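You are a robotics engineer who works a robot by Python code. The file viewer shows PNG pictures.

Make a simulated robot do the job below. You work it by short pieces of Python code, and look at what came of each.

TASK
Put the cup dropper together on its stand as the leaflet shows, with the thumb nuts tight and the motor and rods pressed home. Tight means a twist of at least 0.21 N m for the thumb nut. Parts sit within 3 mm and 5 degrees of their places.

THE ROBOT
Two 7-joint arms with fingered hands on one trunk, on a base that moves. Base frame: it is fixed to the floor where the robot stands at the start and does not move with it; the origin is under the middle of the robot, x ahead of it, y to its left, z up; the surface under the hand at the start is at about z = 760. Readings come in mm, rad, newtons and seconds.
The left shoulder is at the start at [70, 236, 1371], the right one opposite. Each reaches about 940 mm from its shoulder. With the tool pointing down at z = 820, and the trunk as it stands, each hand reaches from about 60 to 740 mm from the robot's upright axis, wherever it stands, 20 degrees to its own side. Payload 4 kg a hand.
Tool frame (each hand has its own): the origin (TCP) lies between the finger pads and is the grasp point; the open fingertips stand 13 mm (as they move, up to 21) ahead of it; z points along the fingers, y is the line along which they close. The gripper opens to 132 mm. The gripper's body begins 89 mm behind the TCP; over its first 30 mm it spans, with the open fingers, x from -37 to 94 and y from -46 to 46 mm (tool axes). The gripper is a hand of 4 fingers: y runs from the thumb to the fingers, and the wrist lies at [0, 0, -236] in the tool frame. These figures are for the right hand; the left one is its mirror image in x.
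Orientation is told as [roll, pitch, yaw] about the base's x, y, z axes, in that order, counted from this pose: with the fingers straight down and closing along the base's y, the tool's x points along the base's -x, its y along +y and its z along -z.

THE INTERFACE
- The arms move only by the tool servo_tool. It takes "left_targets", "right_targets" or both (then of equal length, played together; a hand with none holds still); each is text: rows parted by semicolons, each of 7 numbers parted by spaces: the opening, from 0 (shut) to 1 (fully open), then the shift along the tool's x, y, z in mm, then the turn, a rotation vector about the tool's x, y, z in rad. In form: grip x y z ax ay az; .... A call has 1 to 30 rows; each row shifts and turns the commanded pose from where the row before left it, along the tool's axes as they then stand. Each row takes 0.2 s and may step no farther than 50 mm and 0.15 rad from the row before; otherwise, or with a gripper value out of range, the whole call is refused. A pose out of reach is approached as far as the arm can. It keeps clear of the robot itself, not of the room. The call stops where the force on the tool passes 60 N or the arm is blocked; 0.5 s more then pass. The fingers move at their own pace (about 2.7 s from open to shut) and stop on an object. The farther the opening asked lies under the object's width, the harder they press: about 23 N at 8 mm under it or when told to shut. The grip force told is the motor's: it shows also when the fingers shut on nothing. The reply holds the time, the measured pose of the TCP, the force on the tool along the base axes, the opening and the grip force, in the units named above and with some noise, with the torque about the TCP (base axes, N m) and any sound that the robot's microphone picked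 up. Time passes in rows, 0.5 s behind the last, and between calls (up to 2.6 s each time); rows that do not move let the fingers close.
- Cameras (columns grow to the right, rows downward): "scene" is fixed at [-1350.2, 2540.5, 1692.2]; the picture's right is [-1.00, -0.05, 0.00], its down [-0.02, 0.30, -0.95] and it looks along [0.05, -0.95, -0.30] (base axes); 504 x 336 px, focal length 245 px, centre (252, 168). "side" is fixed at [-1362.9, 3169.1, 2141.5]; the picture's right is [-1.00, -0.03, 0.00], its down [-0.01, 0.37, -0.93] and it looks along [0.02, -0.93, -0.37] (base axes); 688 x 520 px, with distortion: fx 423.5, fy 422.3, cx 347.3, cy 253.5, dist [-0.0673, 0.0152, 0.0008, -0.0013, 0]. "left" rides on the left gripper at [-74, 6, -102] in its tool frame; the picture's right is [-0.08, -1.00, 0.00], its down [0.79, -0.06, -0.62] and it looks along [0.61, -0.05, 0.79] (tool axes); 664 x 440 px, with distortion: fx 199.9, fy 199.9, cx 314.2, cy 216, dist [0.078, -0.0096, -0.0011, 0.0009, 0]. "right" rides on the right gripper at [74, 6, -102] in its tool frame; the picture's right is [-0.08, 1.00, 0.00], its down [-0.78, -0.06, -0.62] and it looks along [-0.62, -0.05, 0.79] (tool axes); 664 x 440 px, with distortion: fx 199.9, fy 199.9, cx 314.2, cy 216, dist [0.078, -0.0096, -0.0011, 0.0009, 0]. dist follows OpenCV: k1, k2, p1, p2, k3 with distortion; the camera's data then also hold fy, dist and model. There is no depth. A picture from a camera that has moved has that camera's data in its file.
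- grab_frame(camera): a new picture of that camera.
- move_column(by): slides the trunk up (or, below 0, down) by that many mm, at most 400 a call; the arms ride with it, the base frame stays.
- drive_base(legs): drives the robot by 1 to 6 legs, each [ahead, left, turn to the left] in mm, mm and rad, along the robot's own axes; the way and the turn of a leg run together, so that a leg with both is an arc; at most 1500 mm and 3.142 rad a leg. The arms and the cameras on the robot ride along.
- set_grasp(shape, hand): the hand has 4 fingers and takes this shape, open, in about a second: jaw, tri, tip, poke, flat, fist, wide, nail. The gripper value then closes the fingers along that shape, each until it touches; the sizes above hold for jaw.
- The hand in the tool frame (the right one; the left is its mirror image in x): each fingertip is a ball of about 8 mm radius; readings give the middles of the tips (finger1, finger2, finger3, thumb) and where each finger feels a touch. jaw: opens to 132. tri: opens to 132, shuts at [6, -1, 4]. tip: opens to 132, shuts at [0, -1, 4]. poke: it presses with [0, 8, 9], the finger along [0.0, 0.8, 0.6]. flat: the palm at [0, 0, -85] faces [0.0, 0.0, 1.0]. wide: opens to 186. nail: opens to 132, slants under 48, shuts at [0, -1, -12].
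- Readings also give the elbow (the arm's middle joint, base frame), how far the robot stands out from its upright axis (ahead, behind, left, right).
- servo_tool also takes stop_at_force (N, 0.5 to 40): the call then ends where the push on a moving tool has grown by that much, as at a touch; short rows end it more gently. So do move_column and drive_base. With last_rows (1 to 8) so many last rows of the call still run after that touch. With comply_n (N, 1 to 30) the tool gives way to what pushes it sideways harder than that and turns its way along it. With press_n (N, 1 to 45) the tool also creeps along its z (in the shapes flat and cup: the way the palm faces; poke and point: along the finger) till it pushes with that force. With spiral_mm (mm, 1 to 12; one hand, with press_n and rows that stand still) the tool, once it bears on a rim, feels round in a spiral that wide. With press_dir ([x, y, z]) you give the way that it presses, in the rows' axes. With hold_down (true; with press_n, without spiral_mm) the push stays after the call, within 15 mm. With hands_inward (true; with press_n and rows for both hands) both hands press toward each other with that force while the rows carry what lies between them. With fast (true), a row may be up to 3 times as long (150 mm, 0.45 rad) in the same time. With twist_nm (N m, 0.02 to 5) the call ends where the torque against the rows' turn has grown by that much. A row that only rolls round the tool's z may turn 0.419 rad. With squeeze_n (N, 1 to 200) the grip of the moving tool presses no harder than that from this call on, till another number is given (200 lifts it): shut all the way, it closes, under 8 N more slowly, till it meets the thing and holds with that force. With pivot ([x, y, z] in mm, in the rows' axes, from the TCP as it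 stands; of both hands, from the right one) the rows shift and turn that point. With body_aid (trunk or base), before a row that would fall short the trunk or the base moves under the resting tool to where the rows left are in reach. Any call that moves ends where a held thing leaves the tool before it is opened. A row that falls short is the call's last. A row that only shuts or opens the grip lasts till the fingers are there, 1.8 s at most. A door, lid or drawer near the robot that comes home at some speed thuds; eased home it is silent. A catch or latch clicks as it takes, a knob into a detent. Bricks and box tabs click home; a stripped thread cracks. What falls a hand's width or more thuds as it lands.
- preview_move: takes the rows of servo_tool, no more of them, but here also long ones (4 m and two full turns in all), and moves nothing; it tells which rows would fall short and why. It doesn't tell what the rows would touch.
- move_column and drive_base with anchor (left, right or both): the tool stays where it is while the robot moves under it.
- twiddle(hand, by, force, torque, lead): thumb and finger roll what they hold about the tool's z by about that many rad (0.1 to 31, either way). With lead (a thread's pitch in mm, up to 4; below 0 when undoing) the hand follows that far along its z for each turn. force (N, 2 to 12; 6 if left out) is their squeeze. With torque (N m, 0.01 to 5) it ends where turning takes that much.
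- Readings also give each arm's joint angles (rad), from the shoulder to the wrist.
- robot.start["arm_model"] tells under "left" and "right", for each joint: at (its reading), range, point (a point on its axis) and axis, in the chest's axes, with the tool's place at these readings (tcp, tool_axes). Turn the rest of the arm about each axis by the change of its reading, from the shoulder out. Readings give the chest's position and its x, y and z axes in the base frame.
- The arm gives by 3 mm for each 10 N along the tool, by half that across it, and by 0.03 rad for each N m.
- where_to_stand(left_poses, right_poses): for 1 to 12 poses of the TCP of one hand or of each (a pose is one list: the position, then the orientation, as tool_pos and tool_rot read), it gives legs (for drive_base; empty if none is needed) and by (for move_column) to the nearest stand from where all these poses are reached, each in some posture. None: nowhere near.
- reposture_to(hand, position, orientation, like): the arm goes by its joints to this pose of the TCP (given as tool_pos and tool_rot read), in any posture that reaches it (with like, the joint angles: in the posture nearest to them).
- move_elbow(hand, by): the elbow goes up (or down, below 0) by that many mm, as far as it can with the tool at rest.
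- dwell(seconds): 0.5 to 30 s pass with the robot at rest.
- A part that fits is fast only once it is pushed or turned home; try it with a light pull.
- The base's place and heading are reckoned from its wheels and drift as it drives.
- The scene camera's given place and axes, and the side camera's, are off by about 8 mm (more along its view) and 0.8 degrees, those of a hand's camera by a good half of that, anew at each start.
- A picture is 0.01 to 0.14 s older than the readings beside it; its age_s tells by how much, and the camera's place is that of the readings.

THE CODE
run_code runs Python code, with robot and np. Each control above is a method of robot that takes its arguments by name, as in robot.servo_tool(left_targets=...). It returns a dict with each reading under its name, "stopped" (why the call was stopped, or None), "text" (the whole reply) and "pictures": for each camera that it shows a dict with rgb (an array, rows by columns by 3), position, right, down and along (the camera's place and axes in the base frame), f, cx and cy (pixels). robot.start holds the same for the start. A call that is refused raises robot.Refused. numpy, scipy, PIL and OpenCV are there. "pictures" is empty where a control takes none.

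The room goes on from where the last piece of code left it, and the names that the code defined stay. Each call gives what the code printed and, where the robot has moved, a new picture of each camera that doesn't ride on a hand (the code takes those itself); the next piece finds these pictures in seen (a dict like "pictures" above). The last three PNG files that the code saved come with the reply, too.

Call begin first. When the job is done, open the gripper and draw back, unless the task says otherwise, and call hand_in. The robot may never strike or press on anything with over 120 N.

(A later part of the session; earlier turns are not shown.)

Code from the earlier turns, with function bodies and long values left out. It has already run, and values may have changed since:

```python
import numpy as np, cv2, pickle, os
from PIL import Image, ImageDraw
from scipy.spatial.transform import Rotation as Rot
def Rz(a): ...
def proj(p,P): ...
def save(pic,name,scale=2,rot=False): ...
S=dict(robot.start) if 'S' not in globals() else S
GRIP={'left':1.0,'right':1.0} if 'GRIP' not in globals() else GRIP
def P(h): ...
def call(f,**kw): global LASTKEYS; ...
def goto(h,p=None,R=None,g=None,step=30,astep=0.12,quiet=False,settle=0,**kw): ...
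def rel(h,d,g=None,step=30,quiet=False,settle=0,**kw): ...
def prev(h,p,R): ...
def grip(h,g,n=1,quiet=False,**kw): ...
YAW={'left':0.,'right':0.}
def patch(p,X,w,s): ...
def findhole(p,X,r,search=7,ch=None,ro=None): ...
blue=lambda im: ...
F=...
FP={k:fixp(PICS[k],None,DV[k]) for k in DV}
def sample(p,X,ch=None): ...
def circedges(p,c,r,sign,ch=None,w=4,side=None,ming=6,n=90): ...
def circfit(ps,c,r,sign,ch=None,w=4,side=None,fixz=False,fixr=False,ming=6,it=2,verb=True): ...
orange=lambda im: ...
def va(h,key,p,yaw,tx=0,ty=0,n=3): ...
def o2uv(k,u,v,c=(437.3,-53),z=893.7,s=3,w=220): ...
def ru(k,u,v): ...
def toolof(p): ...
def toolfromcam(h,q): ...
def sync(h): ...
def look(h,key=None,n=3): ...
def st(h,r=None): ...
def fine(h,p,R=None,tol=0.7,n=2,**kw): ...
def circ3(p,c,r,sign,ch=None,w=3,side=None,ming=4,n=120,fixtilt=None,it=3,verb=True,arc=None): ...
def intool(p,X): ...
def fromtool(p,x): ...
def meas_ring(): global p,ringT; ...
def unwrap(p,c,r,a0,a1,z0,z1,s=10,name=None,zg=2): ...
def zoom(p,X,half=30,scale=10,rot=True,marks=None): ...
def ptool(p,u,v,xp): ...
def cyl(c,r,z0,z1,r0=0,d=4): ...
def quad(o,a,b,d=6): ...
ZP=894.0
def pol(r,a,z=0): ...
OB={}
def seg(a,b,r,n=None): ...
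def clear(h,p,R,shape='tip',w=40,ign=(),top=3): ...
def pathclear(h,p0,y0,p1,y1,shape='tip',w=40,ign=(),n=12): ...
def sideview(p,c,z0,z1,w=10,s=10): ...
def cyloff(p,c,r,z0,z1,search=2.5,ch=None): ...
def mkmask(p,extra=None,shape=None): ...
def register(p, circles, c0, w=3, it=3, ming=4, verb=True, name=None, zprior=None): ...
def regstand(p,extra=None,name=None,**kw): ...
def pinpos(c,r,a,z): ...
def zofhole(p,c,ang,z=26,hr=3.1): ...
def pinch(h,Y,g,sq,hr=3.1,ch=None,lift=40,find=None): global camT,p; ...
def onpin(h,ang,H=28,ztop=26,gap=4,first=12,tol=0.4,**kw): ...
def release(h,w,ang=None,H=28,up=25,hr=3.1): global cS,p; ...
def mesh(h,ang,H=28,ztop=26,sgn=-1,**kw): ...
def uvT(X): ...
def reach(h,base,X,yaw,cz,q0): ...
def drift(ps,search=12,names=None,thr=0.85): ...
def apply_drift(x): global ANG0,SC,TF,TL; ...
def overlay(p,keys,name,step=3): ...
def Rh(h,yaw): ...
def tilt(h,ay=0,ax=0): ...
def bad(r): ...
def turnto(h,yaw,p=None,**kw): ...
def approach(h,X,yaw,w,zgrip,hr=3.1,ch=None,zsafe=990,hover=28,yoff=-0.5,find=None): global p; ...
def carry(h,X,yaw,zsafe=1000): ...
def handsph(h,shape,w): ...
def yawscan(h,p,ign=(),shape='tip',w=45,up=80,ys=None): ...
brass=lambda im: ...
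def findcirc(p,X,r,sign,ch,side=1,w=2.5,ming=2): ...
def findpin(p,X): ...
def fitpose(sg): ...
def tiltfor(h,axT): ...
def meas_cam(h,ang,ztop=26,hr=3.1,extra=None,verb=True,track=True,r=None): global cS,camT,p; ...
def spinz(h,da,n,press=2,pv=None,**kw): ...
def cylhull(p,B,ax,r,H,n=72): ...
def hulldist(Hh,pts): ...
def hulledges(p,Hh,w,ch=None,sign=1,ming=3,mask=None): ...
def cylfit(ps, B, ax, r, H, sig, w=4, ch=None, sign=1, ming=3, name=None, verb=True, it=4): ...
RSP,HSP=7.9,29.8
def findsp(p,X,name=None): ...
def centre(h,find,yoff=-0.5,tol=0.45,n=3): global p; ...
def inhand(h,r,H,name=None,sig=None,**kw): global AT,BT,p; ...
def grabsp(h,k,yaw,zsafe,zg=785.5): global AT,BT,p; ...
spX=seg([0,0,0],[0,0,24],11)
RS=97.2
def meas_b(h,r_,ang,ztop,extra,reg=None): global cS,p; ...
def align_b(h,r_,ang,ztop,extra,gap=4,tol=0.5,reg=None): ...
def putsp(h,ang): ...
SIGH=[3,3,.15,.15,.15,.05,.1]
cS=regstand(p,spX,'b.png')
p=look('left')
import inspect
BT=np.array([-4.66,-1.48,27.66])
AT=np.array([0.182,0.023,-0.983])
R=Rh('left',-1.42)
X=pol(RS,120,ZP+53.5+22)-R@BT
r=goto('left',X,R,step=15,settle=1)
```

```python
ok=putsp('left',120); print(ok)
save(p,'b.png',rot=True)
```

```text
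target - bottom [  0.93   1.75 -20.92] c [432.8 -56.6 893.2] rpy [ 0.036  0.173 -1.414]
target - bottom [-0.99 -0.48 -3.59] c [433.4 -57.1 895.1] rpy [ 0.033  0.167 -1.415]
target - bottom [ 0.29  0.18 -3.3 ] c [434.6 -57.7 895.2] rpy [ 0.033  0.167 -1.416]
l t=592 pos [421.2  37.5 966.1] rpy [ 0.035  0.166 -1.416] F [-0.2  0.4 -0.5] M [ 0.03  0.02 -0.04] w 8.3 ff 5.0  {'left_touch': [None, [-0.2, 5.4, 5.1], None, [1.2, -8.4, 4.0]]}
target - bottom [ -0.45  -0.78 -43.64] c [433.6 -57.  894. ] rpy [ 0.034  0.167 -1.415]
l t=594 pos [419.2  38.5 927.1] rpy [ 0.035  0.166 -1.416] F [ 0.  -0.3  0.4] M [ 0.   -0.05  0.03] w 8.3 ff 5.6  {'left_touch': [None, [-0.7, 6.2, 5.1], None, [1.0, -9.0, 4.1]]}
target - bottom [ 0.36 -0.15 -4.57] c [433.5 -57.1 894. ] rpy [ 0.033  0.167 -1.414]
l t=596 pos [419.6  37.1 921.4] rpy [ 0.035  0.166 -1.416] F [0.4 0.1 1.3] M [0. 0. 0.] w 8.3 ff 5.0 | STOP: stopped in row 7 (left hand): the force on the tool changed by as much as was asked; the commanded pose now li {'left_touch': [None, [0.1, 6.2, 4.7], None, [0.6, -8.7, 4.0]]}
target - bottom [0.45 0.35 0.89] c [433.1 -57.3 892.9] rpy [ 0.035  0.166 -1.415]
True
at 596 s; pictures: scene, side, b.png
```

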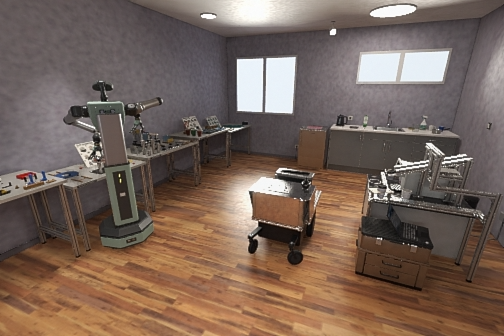

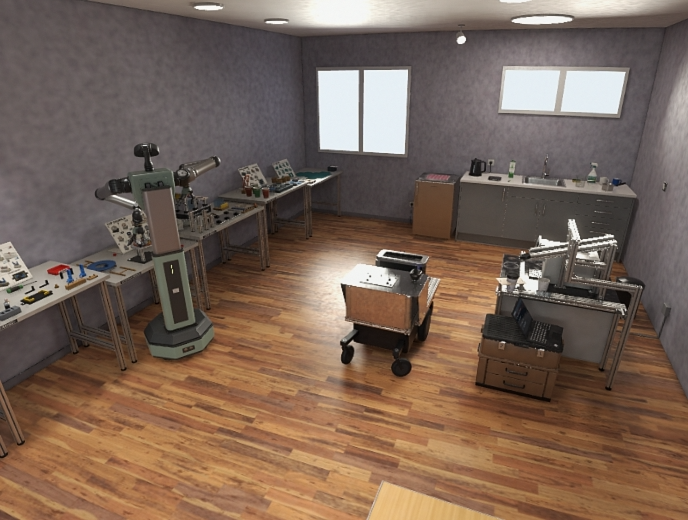

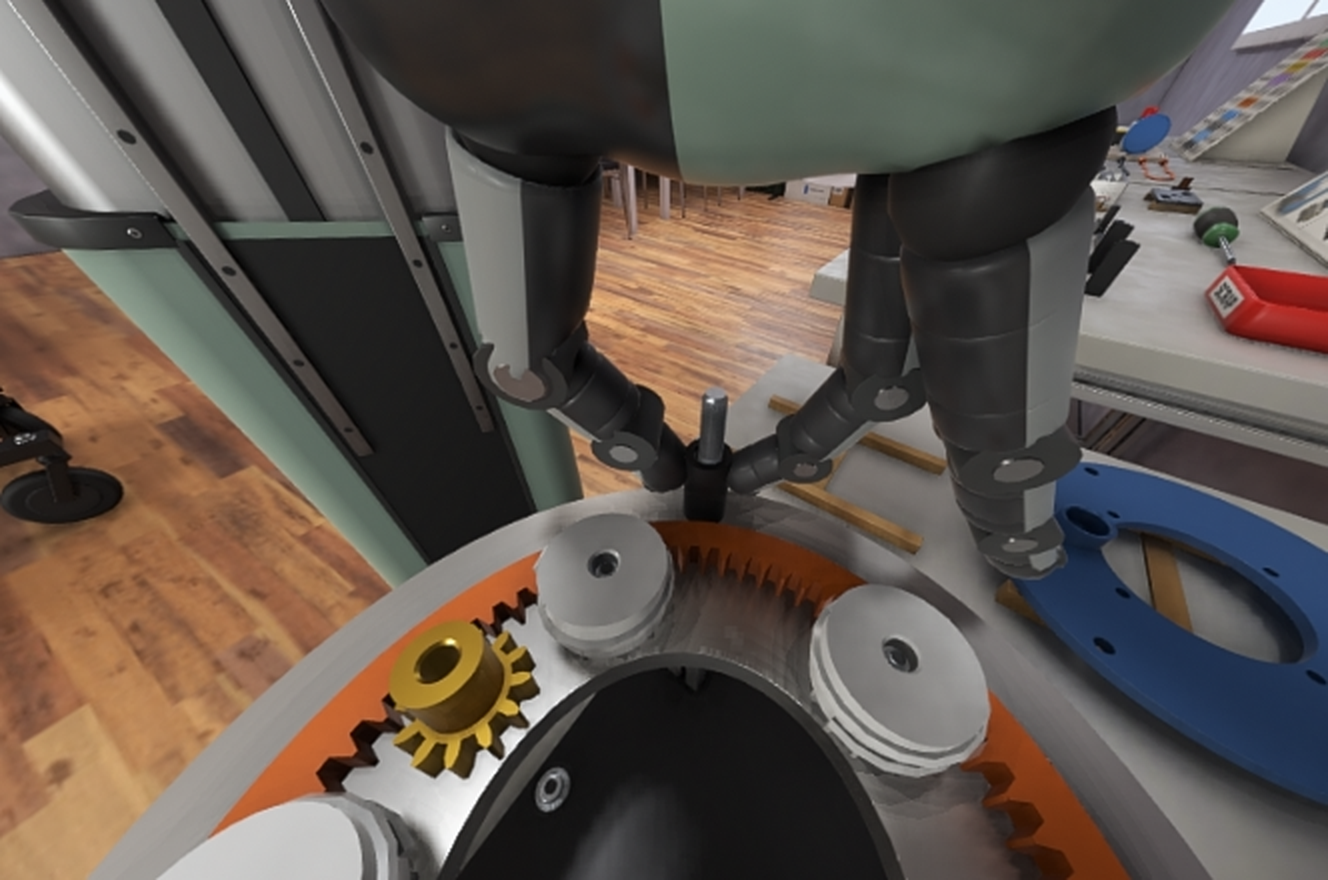

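```python
grip('left',26/132,2)
sync('left'); r=rel('left',[0,0,75],step=10,settle=1)
p=look('left'); save(p,'b.png',rot=True)
OB['stud1']=OB['stud0']-pol(RS,0)+pol(RS,120)
```

```text
l t=598 pos [419.5  37.6 921.2] rpy [ 0.035  0.166 -1.416] F [ 0.3 -0.4  0.5] M [ 0.01 -0.03  0.03] w 27.0 ff 0.1  {'left_mean force': [0.12, 0.06, 0.62]}
l t=600 pos [420.   37.4 995.4] rpy [ 0.035  0.166 -1.416] F [ 0.4 -0.5  1. ] M [ 0.   -0.01  0.02] w 27.0 ff 0.1
at 600 s; pictures: scene, side, b.png
```

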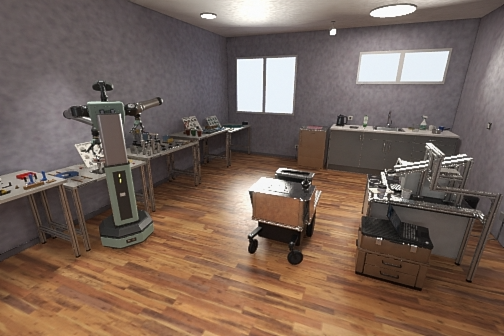

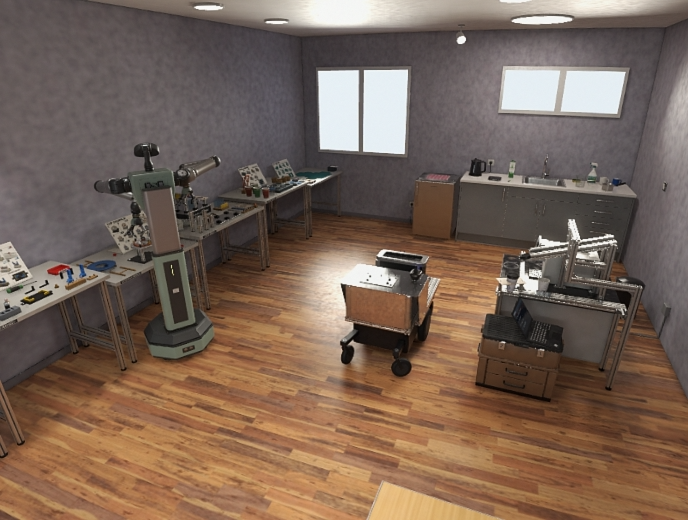

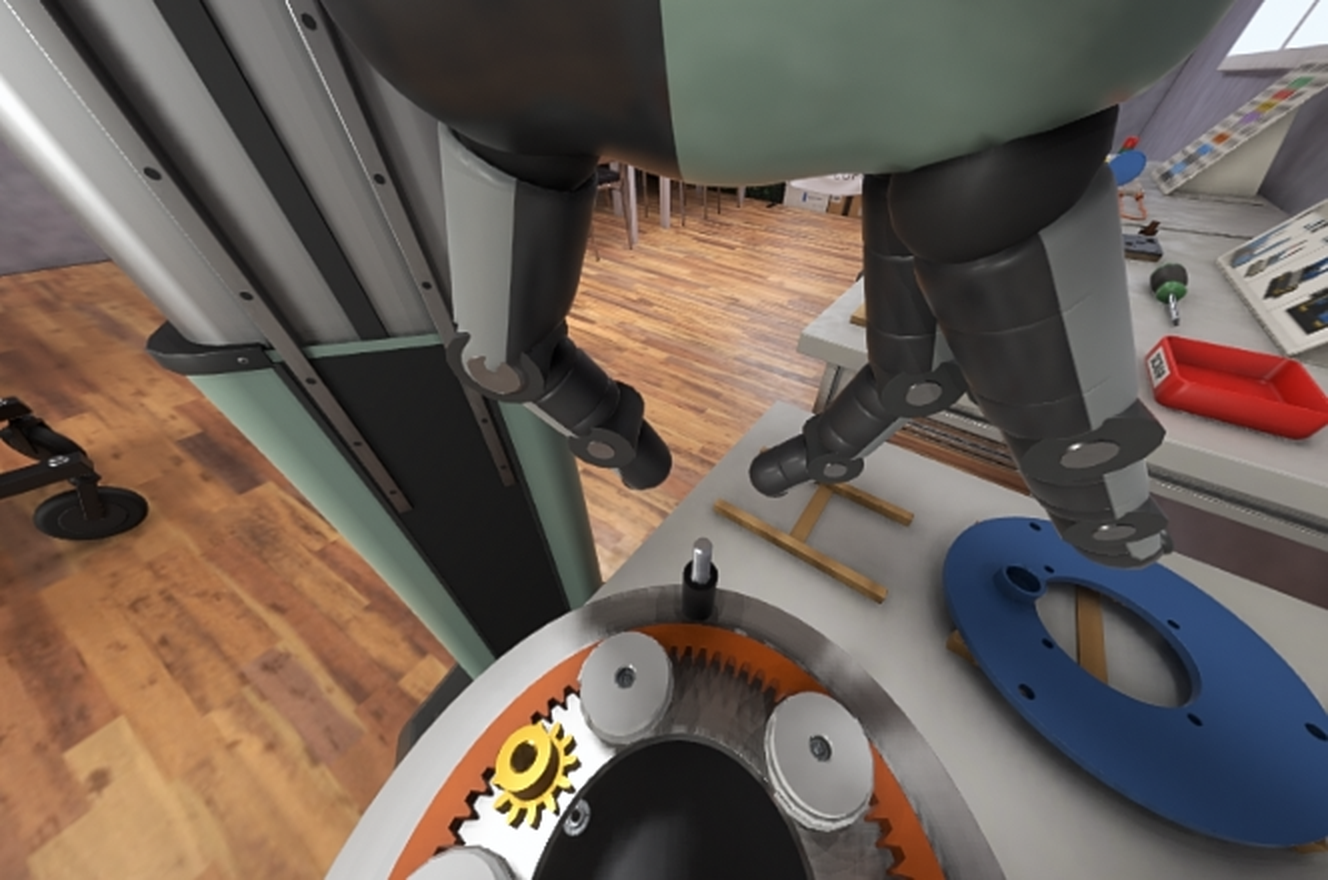

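```python
CC=np.mean([F['b%d'%i][0] for i in range(3)],0); print('cover centre',CC)
def cpol(c,a0,r,a,z=0): return np.array([c[0]+r*np.cos(a0+np.radians(a)),c[1]+r*np.sin(a0+np.radians(a)),c[2]+z])
CA=np.arctan2(*(np.array(F['b2'][0])-CC)[1::-1]); print(np.degrees(CA))
yawc=CA+np.radians(36)-np.pi/2; G=cpol(CC,CA,76.5,36); print(yawc,G)
r=goto('left',[520,60,1010],Rh('left',-1.42),quiet=True); tilt('left',0)
r=turnto('left',yawc,[640,120,1000]); 
r=call('set_grasp',shape='jaw',hand='left') if False else robot.set_grasp(shape='jaw',hand='left'); S.update(r); GRIP['left']=0.7
print(clear('left',G,Rh('left',yawc),'jaw',92,('cover',)))
prev('left',G,Rh('left',yawc));
r=goto('left',[G[0],G[1],940],Rh('left',yawc),settle=1)
p=look('left','cov1'); save(p,'b.png',rot=True)
```

```text
cover centre [713.222 156.441 783.043]
-20.87887434240256
-1.3068828974620286 [787.073 176.396 783.043]
l t=604 pos [ 638.6  121.3 1001.6] rpy [ 0.005  0.003 -1.305] F [ 0.8 -0.3 -0.3] M [ 0.02  0.   -0.01] w 27.0 ff 0.1  
[(8.1, 'rest2'), (100.2, 'tableL'), (150.2, 'rest1')]
left hand would fall short: row 2, 3, 4, 5 (row 2: joint 3, 7 at its end (1 is at the shoulder); short by 10.0 mm and 0.017 rad; another posture of the arm reaches the last pose; with body_aid the robot looks for a place from which the rows are in reach)
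left fingertips at the last pose, as now bent (base frame): [[867.0, 172.0, 778.0], [859.0, 194.0, 777.0], [855.0, 217.0, 778.0], [719.0, 156.0, 778.0]]
l t=609 pos [788.5 175.1 940.8] rpy [-0.002 -0.007 -1.307] F [-0.1 -0.6 -0.2] M [-0.01  0.   -0.04] w 92.6 ff 0.0
at 609 s; pictures: scene, side, b.png
```

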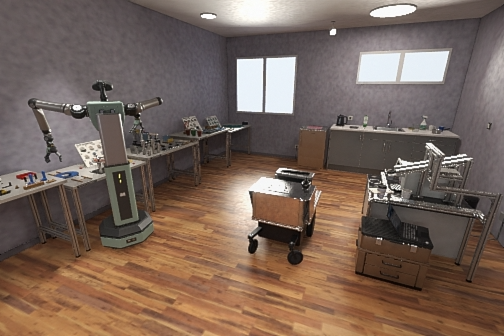

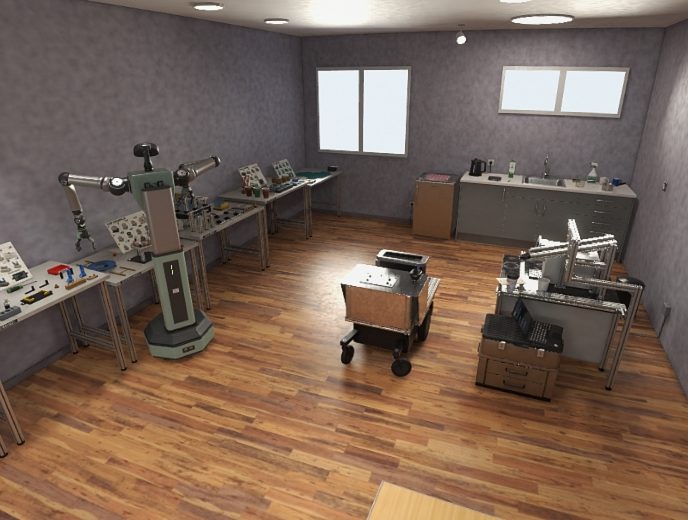

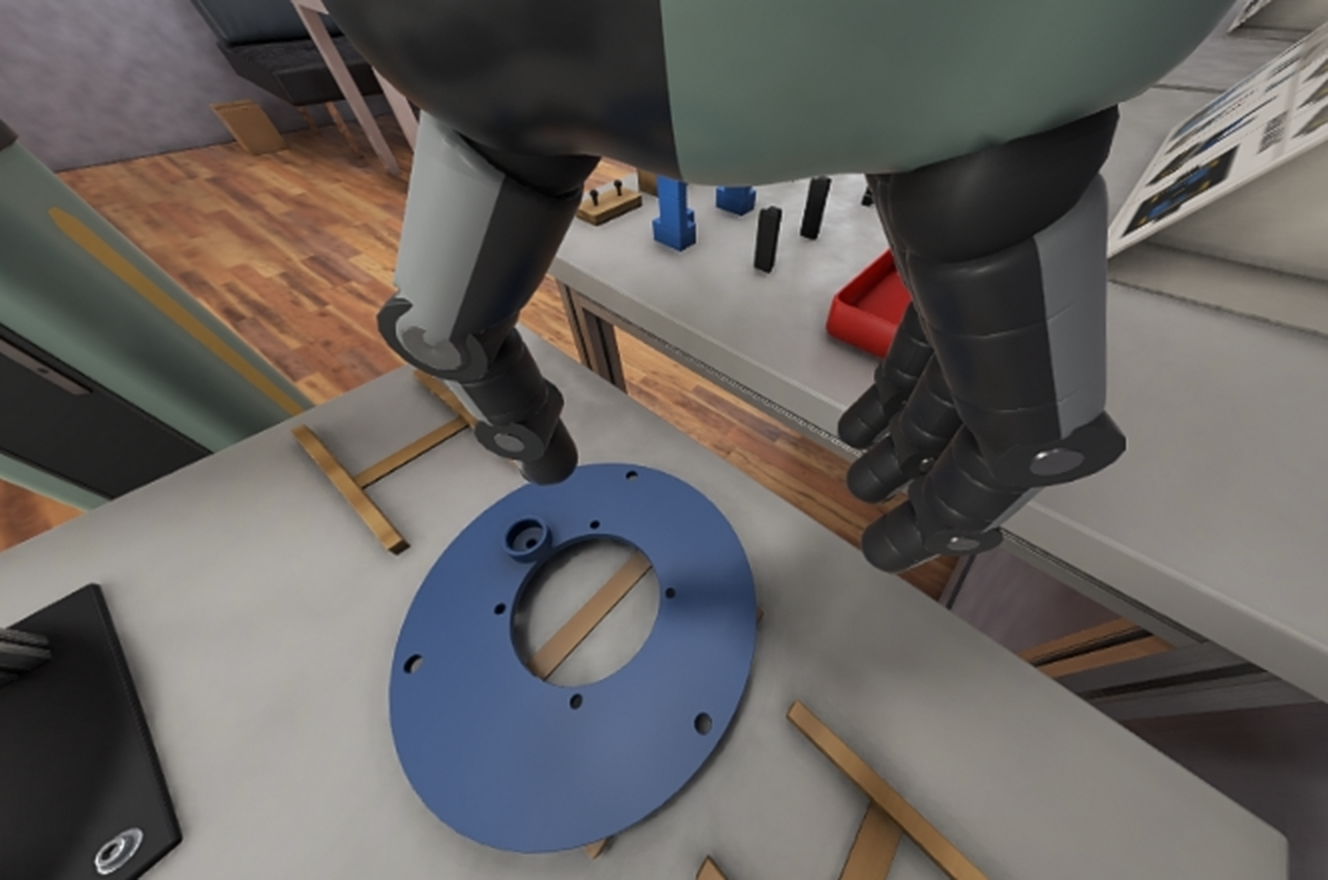

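```python
r=robot.move_column(by=-80); S.update(r); st('left'); st('right')
sync('left'); prev('left',G,Rh('left',yawc));
p=look('left','cov2',5); save(p,'b.png',rot=True)
Image.fromarray(zoom(p,cpol(CC,CA,30,180),70,7)).save('a.png')
print(S['left_joint angles'],S['chest position'])
```

```text
l t=611 pos [788.  175.5 861.4] rpy [ 0.    -0.007 -1.307] F [ 0.1  0.2 -0.1] M [ 0.03  0.03 -0.04] w 92.5 ff 0.0  
r t=611 pos [ 138.3 -386.5 1065.3] rpy [ 0.007  0.001 -0.644] F [-0.3  0.6  0.2] M [-0.01  0.   -0.03] w 44.4 ff 0.0  
left hand would fall short: row 2 (row 2: joint 1, 7 at its end (1 is at the shoulder); short by 27.0 mm and 0.0 rad; another posture of the arm reaches the last pose; with body_aid the robot looks for a place from which the rows are in reach)
left fingertips at the last pose, as now bent (base frame): [[847.0, 164.0, 778.0], [841.0, 186.0, 778.0], [835.0, 209.0, 777.0], [735.0, 158.0, 779.0]]
[-0.843, 2.053, -0.305, 1.923, -0.339, -0.019, -3.009] [187.8, 111.4, 1360.8]
at 611 s; pictures: scene, side, b.png, a.png
```

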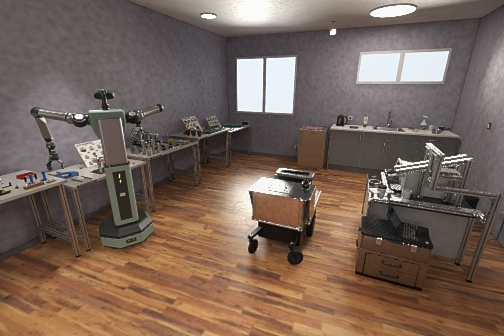

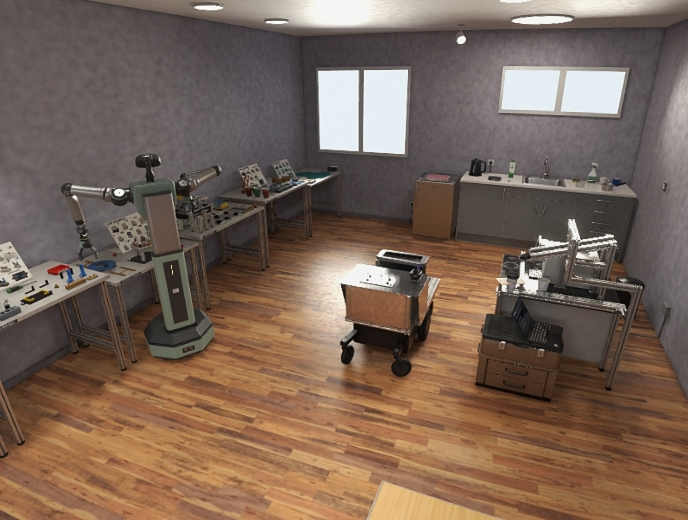

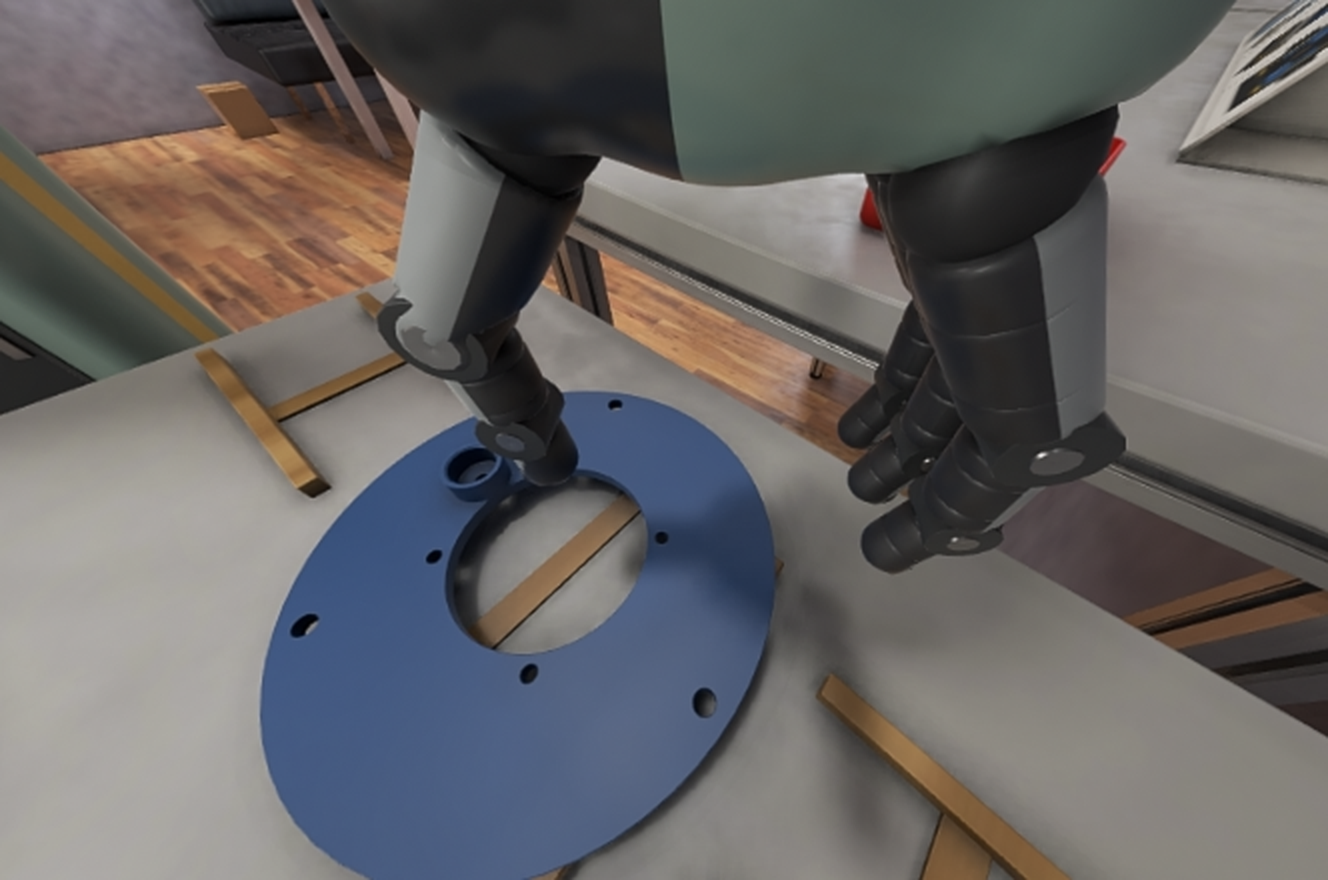

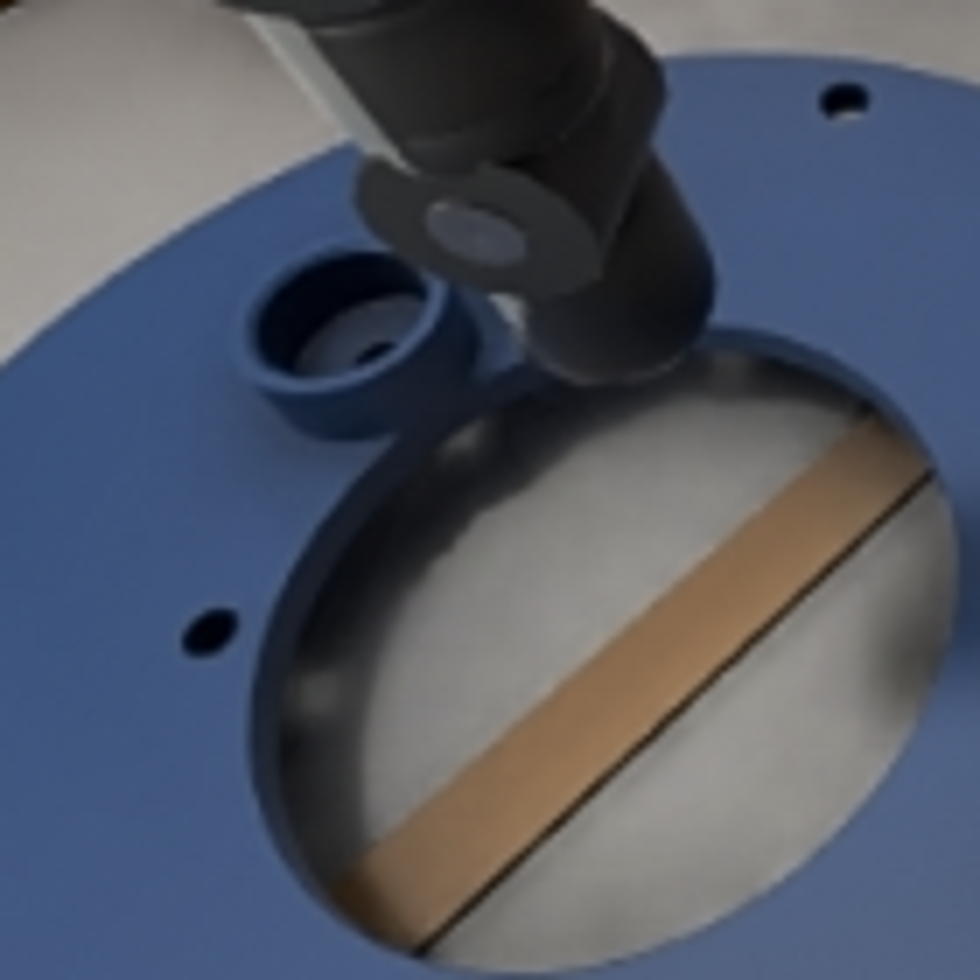

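```python
ps=[FP['cov1'],FP['cov2']]
for q in ps: mkmask(q)
def cf(c,r,sign,ch,side=None,**kw): return circfit(ps,c,r,sign,ch,side=side,**kw)
x=cf(CC,107,-1,blue,side=1,w=4); 
x=cf(CC,46,1,blue,side=-1,w=4)
x=cf(CC,46,1,blue,side=1,w=4)
x=cf(CC-[0,0,9],46,1,blue,side=1,w=3,fixr=True)
x=cf(CC-[0,0,9],46,1,blue,side=-1,w=3,fixr=True)
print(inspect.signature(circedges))
for k in range(7):
    Ys=[findhole(q,F['b%d'%k][0],F['b%d'%k][1],5,F['b%d'%k][2])[:2] for q in ps]; print(k,F['b%d'%k][1],[(np.round(Y,1),round(qq,2)) if Y is not None else None for Y,qq in Ys])
im=patch(ps[0],CC-[0,0,9],300,3).astype(np.uint8).copy()
def px(X): return (int((150-(X[1]-CC[1]))*3),int((150-(X[0]-CC[0]))*3))
for a in range(0,360,10):
    cv2.line(im,px(cpol(CC,CA,125,a)),px(cpol(CC,CA,135,a)),(255,0,0),1); cv2.putText(im,str(a),px(cpol(CC,CA,142,a)),0,.4,(255,0,0))
Image.fromarray(im).save('a.png')
```

```text
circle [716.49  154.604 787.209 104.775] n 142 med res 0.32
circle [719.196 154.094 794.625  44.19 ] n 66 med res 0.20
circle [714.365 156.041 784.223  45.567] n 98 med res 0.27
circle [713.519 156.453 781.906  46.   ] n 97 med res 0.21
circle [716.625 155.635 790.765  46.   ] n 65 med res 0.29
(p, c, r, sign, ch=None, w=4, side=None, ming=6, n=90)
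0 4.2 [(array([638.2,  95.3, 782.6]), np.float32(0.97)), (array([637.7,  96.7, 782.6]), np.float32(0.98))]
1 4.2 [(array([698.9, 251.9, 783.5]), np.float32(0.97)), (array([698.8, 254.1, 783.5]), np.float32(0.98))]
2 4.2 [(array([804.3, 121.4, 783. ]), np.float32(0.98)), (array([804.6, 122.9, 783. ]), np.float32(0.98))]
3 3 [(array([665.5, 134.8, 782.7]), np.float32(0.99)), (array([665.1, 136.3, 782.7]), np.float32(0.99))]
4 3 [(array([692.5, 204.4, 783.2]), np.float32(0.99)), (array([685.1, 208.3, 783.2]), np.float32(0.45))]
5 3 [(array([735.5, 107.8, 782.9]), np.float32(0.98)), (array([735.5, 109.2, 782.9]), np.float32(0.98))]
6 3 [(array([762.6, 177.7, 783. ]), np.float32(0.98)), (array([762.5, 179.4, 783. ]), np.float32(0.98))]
at 611 s; pictures: a.png
```

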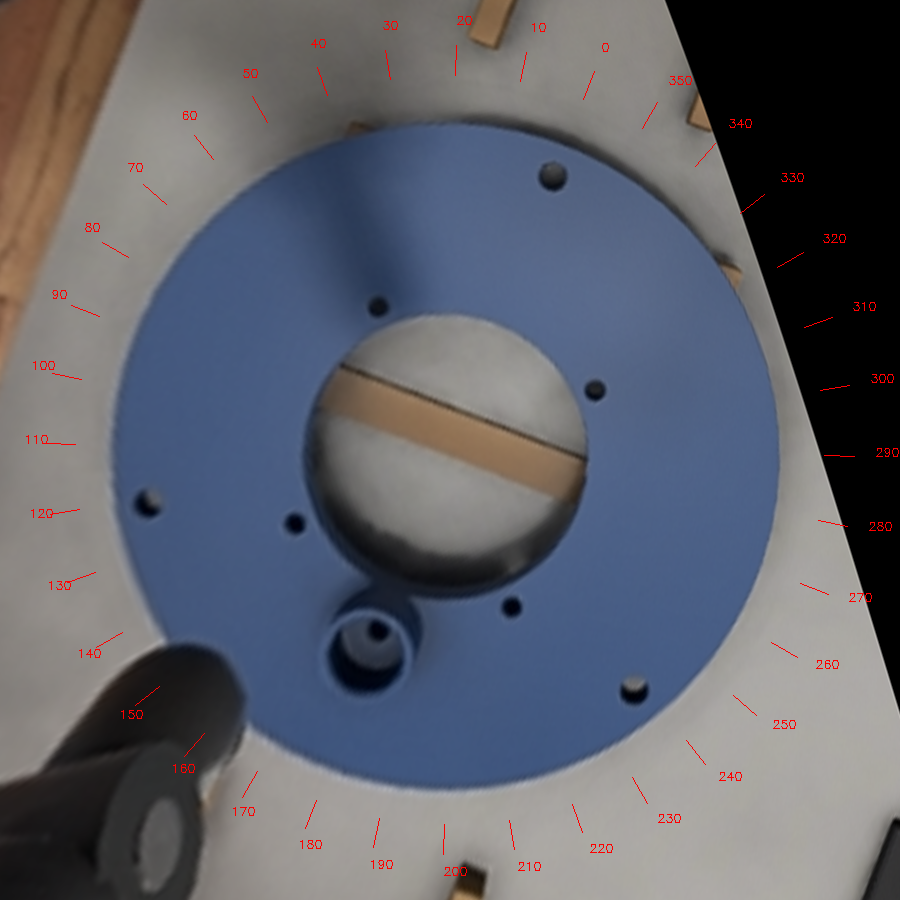

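```python
TH=56; yawc=CA+np.radians(TH)-np.pi/2; G=cpol(CC,CA,76.5,TH); GRIP['left']=78/132
sync('left'); r=turnto('left',yawc,[G[0],G[1],835],settle=1); print(S['left_joint angles'])
prev('left',G,Rh('left',yawc));
p=look('left','cov3',5); mkmask(p); save(p,'b.png',rot=True)
HO=[(97.25,0,4.2),(97.25,120,4.2),(97.25,240,4.2),(53.1,45,3),(53.1,135,3),(53.1,225,3),(53.1,315,3)]
from scipy.optimize import least_squares
def covholes(p,c,a0,R=np.eye(3),search=5,verb=True):
    out=[]
    for (r_,a,hr) in HO:
        L=cpol([0,0,0],0,r_,a); X=np.array(c)+R@Rz(a0)@L; uv=proj(p,X)[0]
        if not(12<uv[0]<652 and 12<uv[1]<428) or p['mask'][int(uv[1]),int(uv[0])]: continue
        Y,q,_=findhole(p,X,hr,search,blue)
        if q>0.85: out.append((L,proj(p,Y)[0],(r_,a),q))
    return out
o=covholes(p,CC,CA); print([(e[2],round(e[3],2)) for e in o])
L=np.array([e[0] for e in o]); U=np.array([e[1] for e in o])
s=least_squares(lambda x:(proj(p,L@Rz(x[3]).T+x[:3])-U).ravel(),np.r_[CC,CA]); print(s.x,np.degrees(s.x[3]),s.fun.round(2))
c3=s.x[:3]
mk=np.array([cpol(c3,0,46,a,z) for a in range(0,360,6) for z in (0,-8)])
Image.fromarray(zoom(p,c3,75,7,marks=mk)).save('a.png')
```

```text
l t=613 pos [778.3 195.7 833.3] rpy [-0.005  0.    -0.96 ] F [ 0.2 -0.3  0.1] M [ 0.01 -0.01  0.  ] w 78.6 ff 0.1  
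[-0.881, 1.93, -0.264, 1.888, -0.38, -0.066, -2.754]
every row is in reach
left fingertips at the last pose, as now bent (base frame): [[827.0, 210.0, 779.0], [814.0, 229.0, 779.0], [801.0, 247.0, 779.0], [735.0, 173.0, 780.0]]
[((97.25, 0), np.float32(0.97)), ((97.25, 120), np.float32(0.98)), ((97.25, 240), np.float32(0.99)), ((53.1, 45), np.float32(0.97)), ((53.1, 225), np.float32(0.99)), ((53.1, 315), np.float32(0.98))]
[714.424 155.83  783.677  -0.368] -21.07319824284348 [-0.01  0.03 -0.03 -0.12  0.09  0.03 -0.03 -0.03 -0.01  0.03 -0.02  0.01]
at 613 s; pictures: scene, side, b.png, a.png
```

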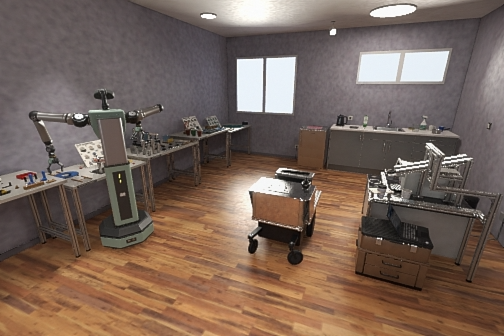

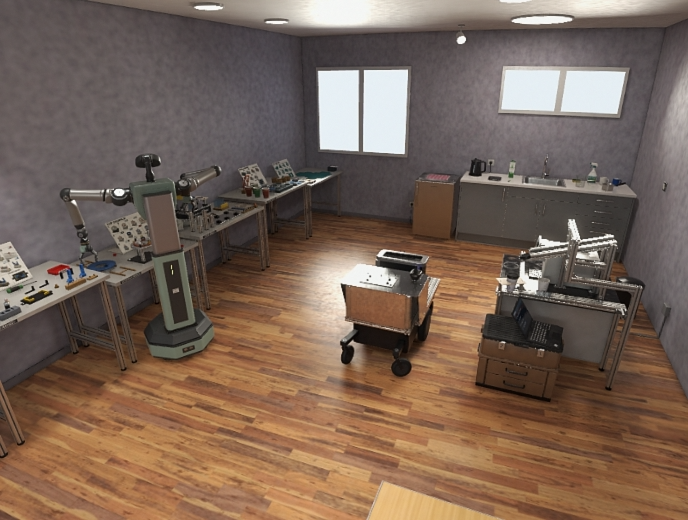

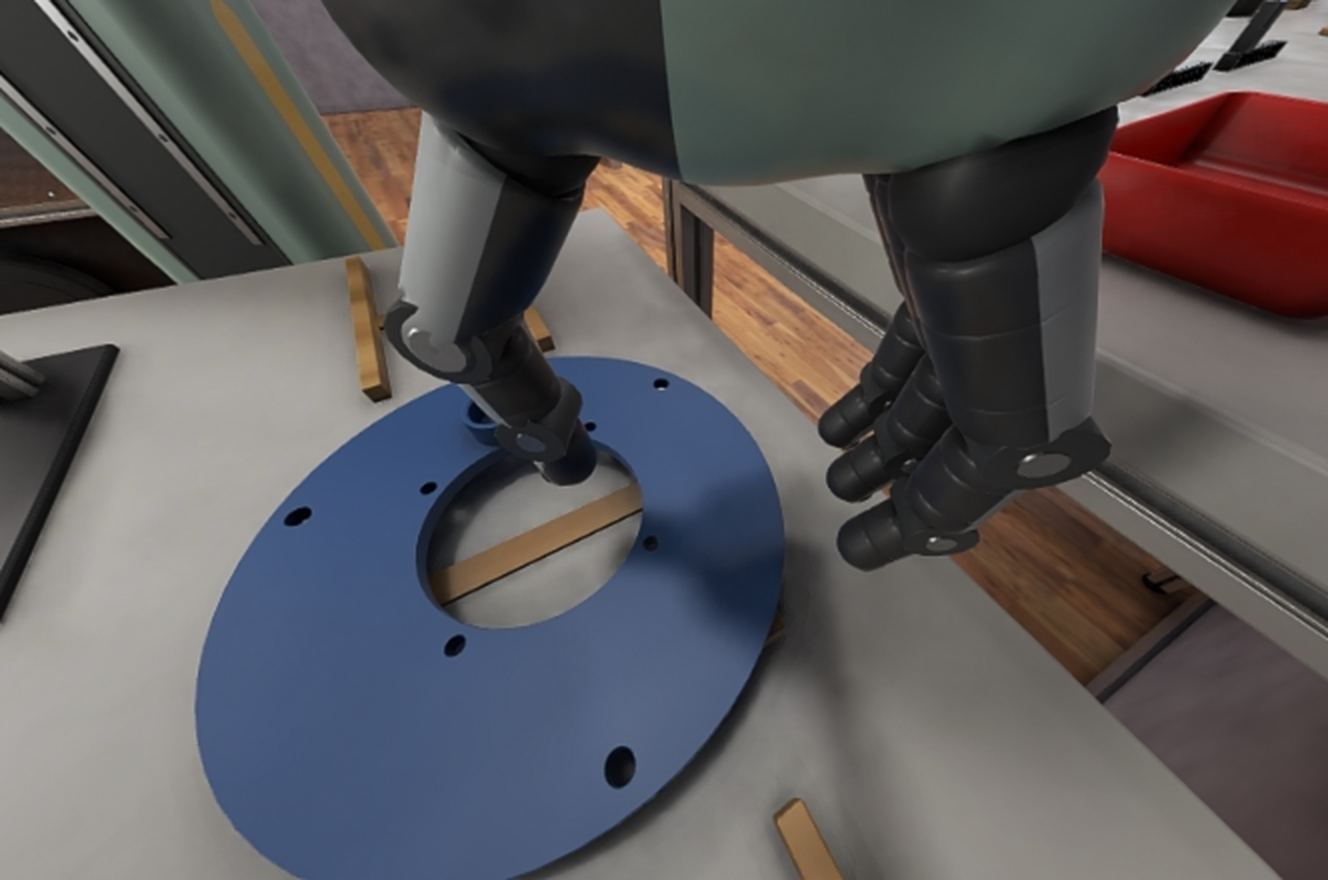

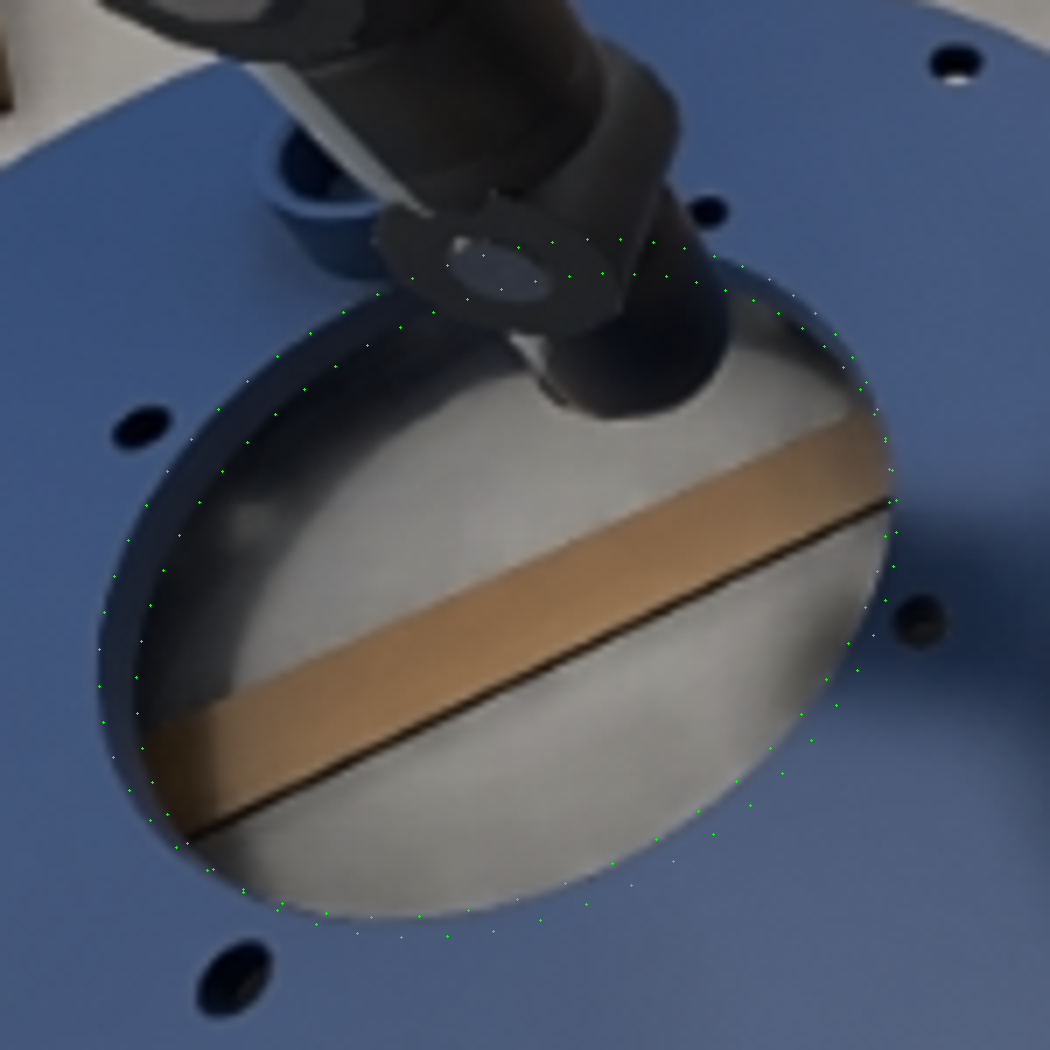

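```python
def covpose(p,c,Rc,verb=True,search=5):
    mkmask(p)
    for it in range(2):
        o=covholes(p,c,0,Rc,search=search)
        L=np.array([e[0] for e in o]); U=np.array([e[1] for e in o])
        f=lambda x:np.r_[(proj(p,L@(Rot.from_rotvec(x[3:]).as_matrix()@Rc).T+x[:3])-U).ravel()/0.1,x[3:]/0.1]
        s=least_squares(f,np.r_[c,0,0,0],loss='soft_l1'); c=s.x[:3]; Rc=Rot.from_rotvec(s.x[3:]).as_matrix()@Rc; search=3
    if verb: print('cover',c.round(2),'normal',Rc[:,2].round(4),'ang %.2f'%np.degrees(np.arctan2(Rc[1,0],Rc[0,0])),'holes',[e[2][1] for e in o],'max res %.2f'%(0.1*np.abs(s.fun[:-3]).max()))
    return c,Rc
c,Rc=covpose(p,c3,Rz(CA))
a0=np.arctan2(Rc[1,0],Rc[0,0]); G=cpol(c,a0,76.5,TH); 
d=G-fromtool(p,[0,-1,0]); print(d)
rel('left',[d[0],d[1],d[2]+14],step=10,stop_at_force=4,settle=1)
p=look('left'); c,Rc=covpose(p,c,Rc); G=cpol(c,a0,76.5,TH); d=G-fromtool(p,[0,-1,0]); print(d)
r=rel('left',d,step=3,stop_at_force=3,settle=1)
p=look('left'); c,Rc=covpose(p,c,Rc); print('centre in tool',intool(p,c)); print(S['left_fingertips']); save(p,'b.png',rot=True)
```

```text
cover [714.43 155.82 783.72] normal [-0.    -0.002  1.   ] ang -21.08 holes [0, 120, 240, 45, 225, 315] max res 0.02
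[  0.522   2.135 -50.625]
l t=615 pos [778.3 200.7 796.5] rpy [-0.004  0.    -0.96 ] F [-0.3 -0.1 -0.1] M [ 0.    0.   -0.02] w 78.6 ff 0.1  
cover [714.06 155.47 783.96] normal [-0.004  0.002  1.   ] ang -20.95 holes [0, 120, 240, 45, 225, 315] max res 0.16
[  0.202  -1.192 -13.988]
l t=616 pos [778.7 201.1 796.4] rpy [-0.005  0.    -0.96 ] F [-0.2 -0.2 -0.3] M [ 0.03 -0.01 -0.02] w 78.6 ff 0.0  {'left hand out of reach, approached as far as the arm can': 'row 1 (row 1: joint 1 at its end (1 is at the shoulder); short by 3.0 mm and 0.0 rad)'}
cover [713.99 155.46 783.91] normal [-0.004  0.002  1.   ] ang -20.95 holes [0, 120, 240, 45, 225, 315] max res 0.18
centre in tool [ -0.897 -78.621  14.416]
[[-23.5, 47.0, 4.8], [0.0, 47.5, 5.1], [23.1, 47.0, 4.6], [-0.3, -48.6, 3.3]]
at 616 s; pictures: scene, side, b.png
```

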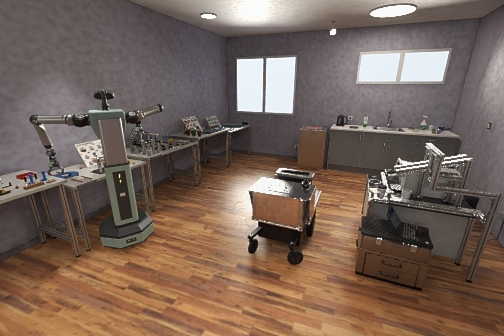

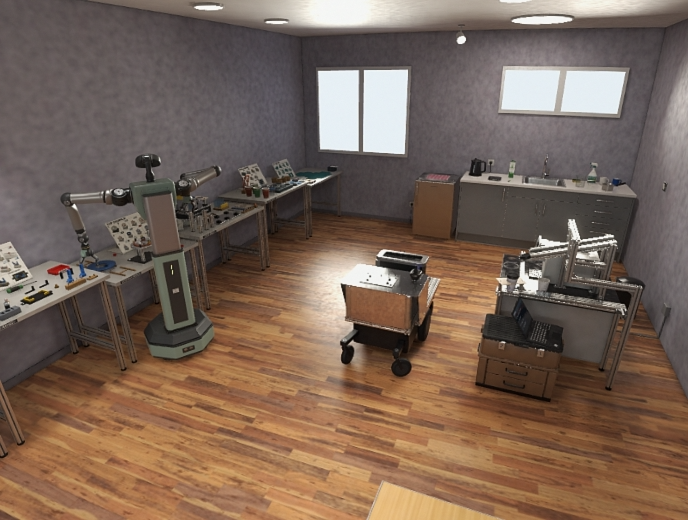

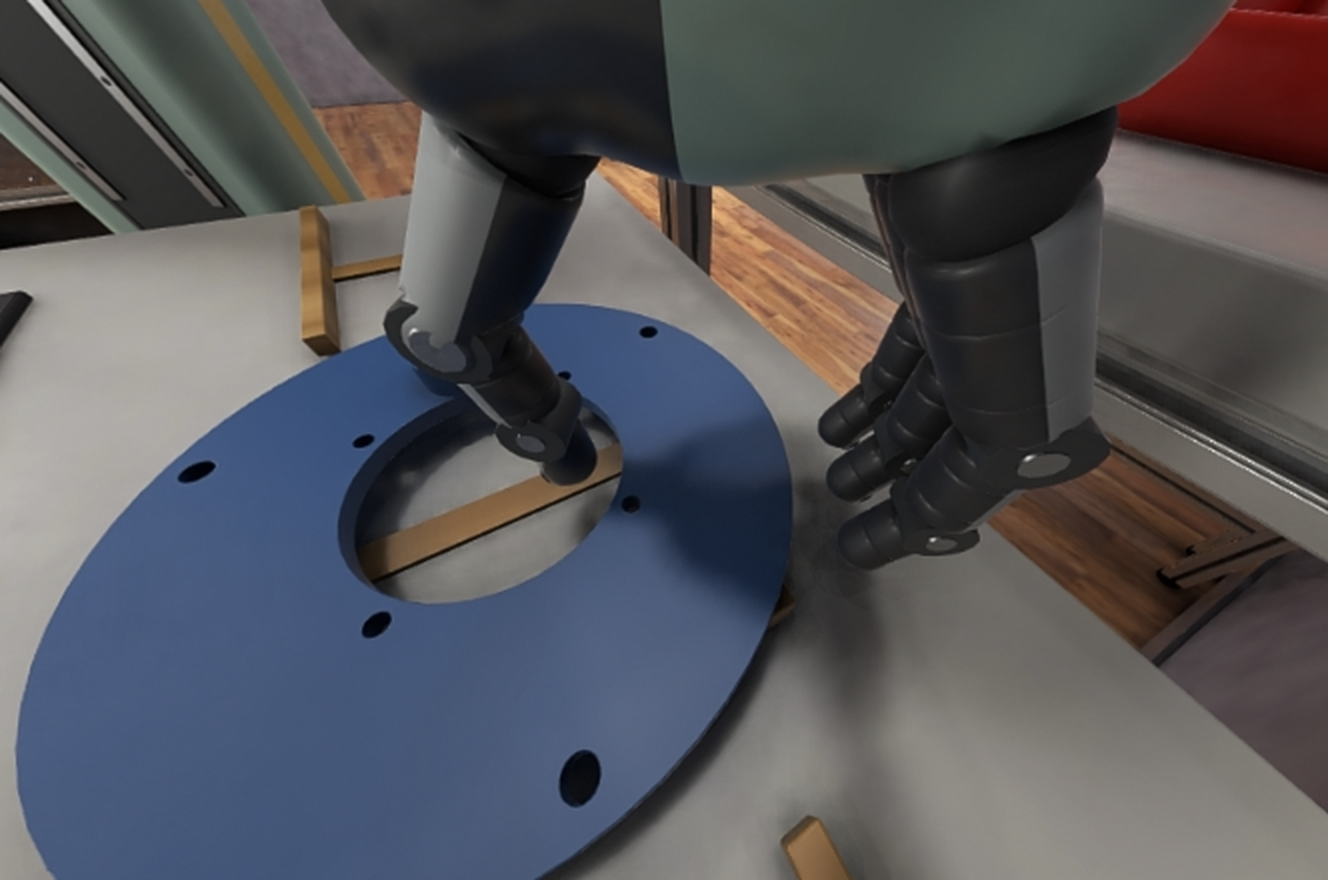

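```python
print(S['left_joint angles'],S['left_elbow'],S['chest position'])
sync('left'); rel('left',[0,0,80],step=15)
r=robot.move_elbow(hand='left',by=-50); S.update(r); st('left'); print(S['left_joint angles'],S['left_elbow'],S['chest position'])
r=robot.move_column(by=-40); S.update(r); st('left'); print(S['left_joint angles'],S['left_elbow'],S['chest position'])
sync('left'); prev('left',G-[0,0,10],Rh('left',yawc));
```

```text
[-1.141, 1.885, -0.04, 1.798, -0.365, -0.08, -2.787] [750.2, 303.0, 1375.4] [186.7, 111.7, 1361.0]
l t=617 pos [777.9 200.1 879.3] rpy [-0.004 -0.001 -0.96 ] F [ 0.1 -0.5  0.6] M [ 0.02  0.01 -0.02] w 78.5 ff 0.1  
l t=618 pos [778.8 200.9 877.3] rpy [-0.005 -0.001 -0.96 ] F [-0.4  0.1  0.2] M [-0.03 -0.02 -0.03] w 78.5 ff 0.0  
[-0.145, 1.772, -0.709, 1.958, -0.698, -0.094, -2.876] [715.6, 374.3, 1408.7] [187.3, 113.0, 1363.6]
l t=620 pos [777.7 200.2 838.2] rpy [-0.005  0.    -0.96 ] F [-0.2 -0.5  0.9] M [0.03 0.02 0.  ] w 78.5 ff 0.1  
[-0.127, 1.778, -0.721, 1.969, -0.702, -0.093, -2.871] [713.8, 372.0, 1370.8] [187.7, 111.5, 1321.5]
every row is in reach
left fingertips at the last pose, as now bent (base frame): [[831.0, 206.0, 769.0], [818.0, 225.0, 769.0], [805.0, 243.0, 769.0], [739.0, 169.0, 770.0]]
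at 620 s; pictures: scene, side
```

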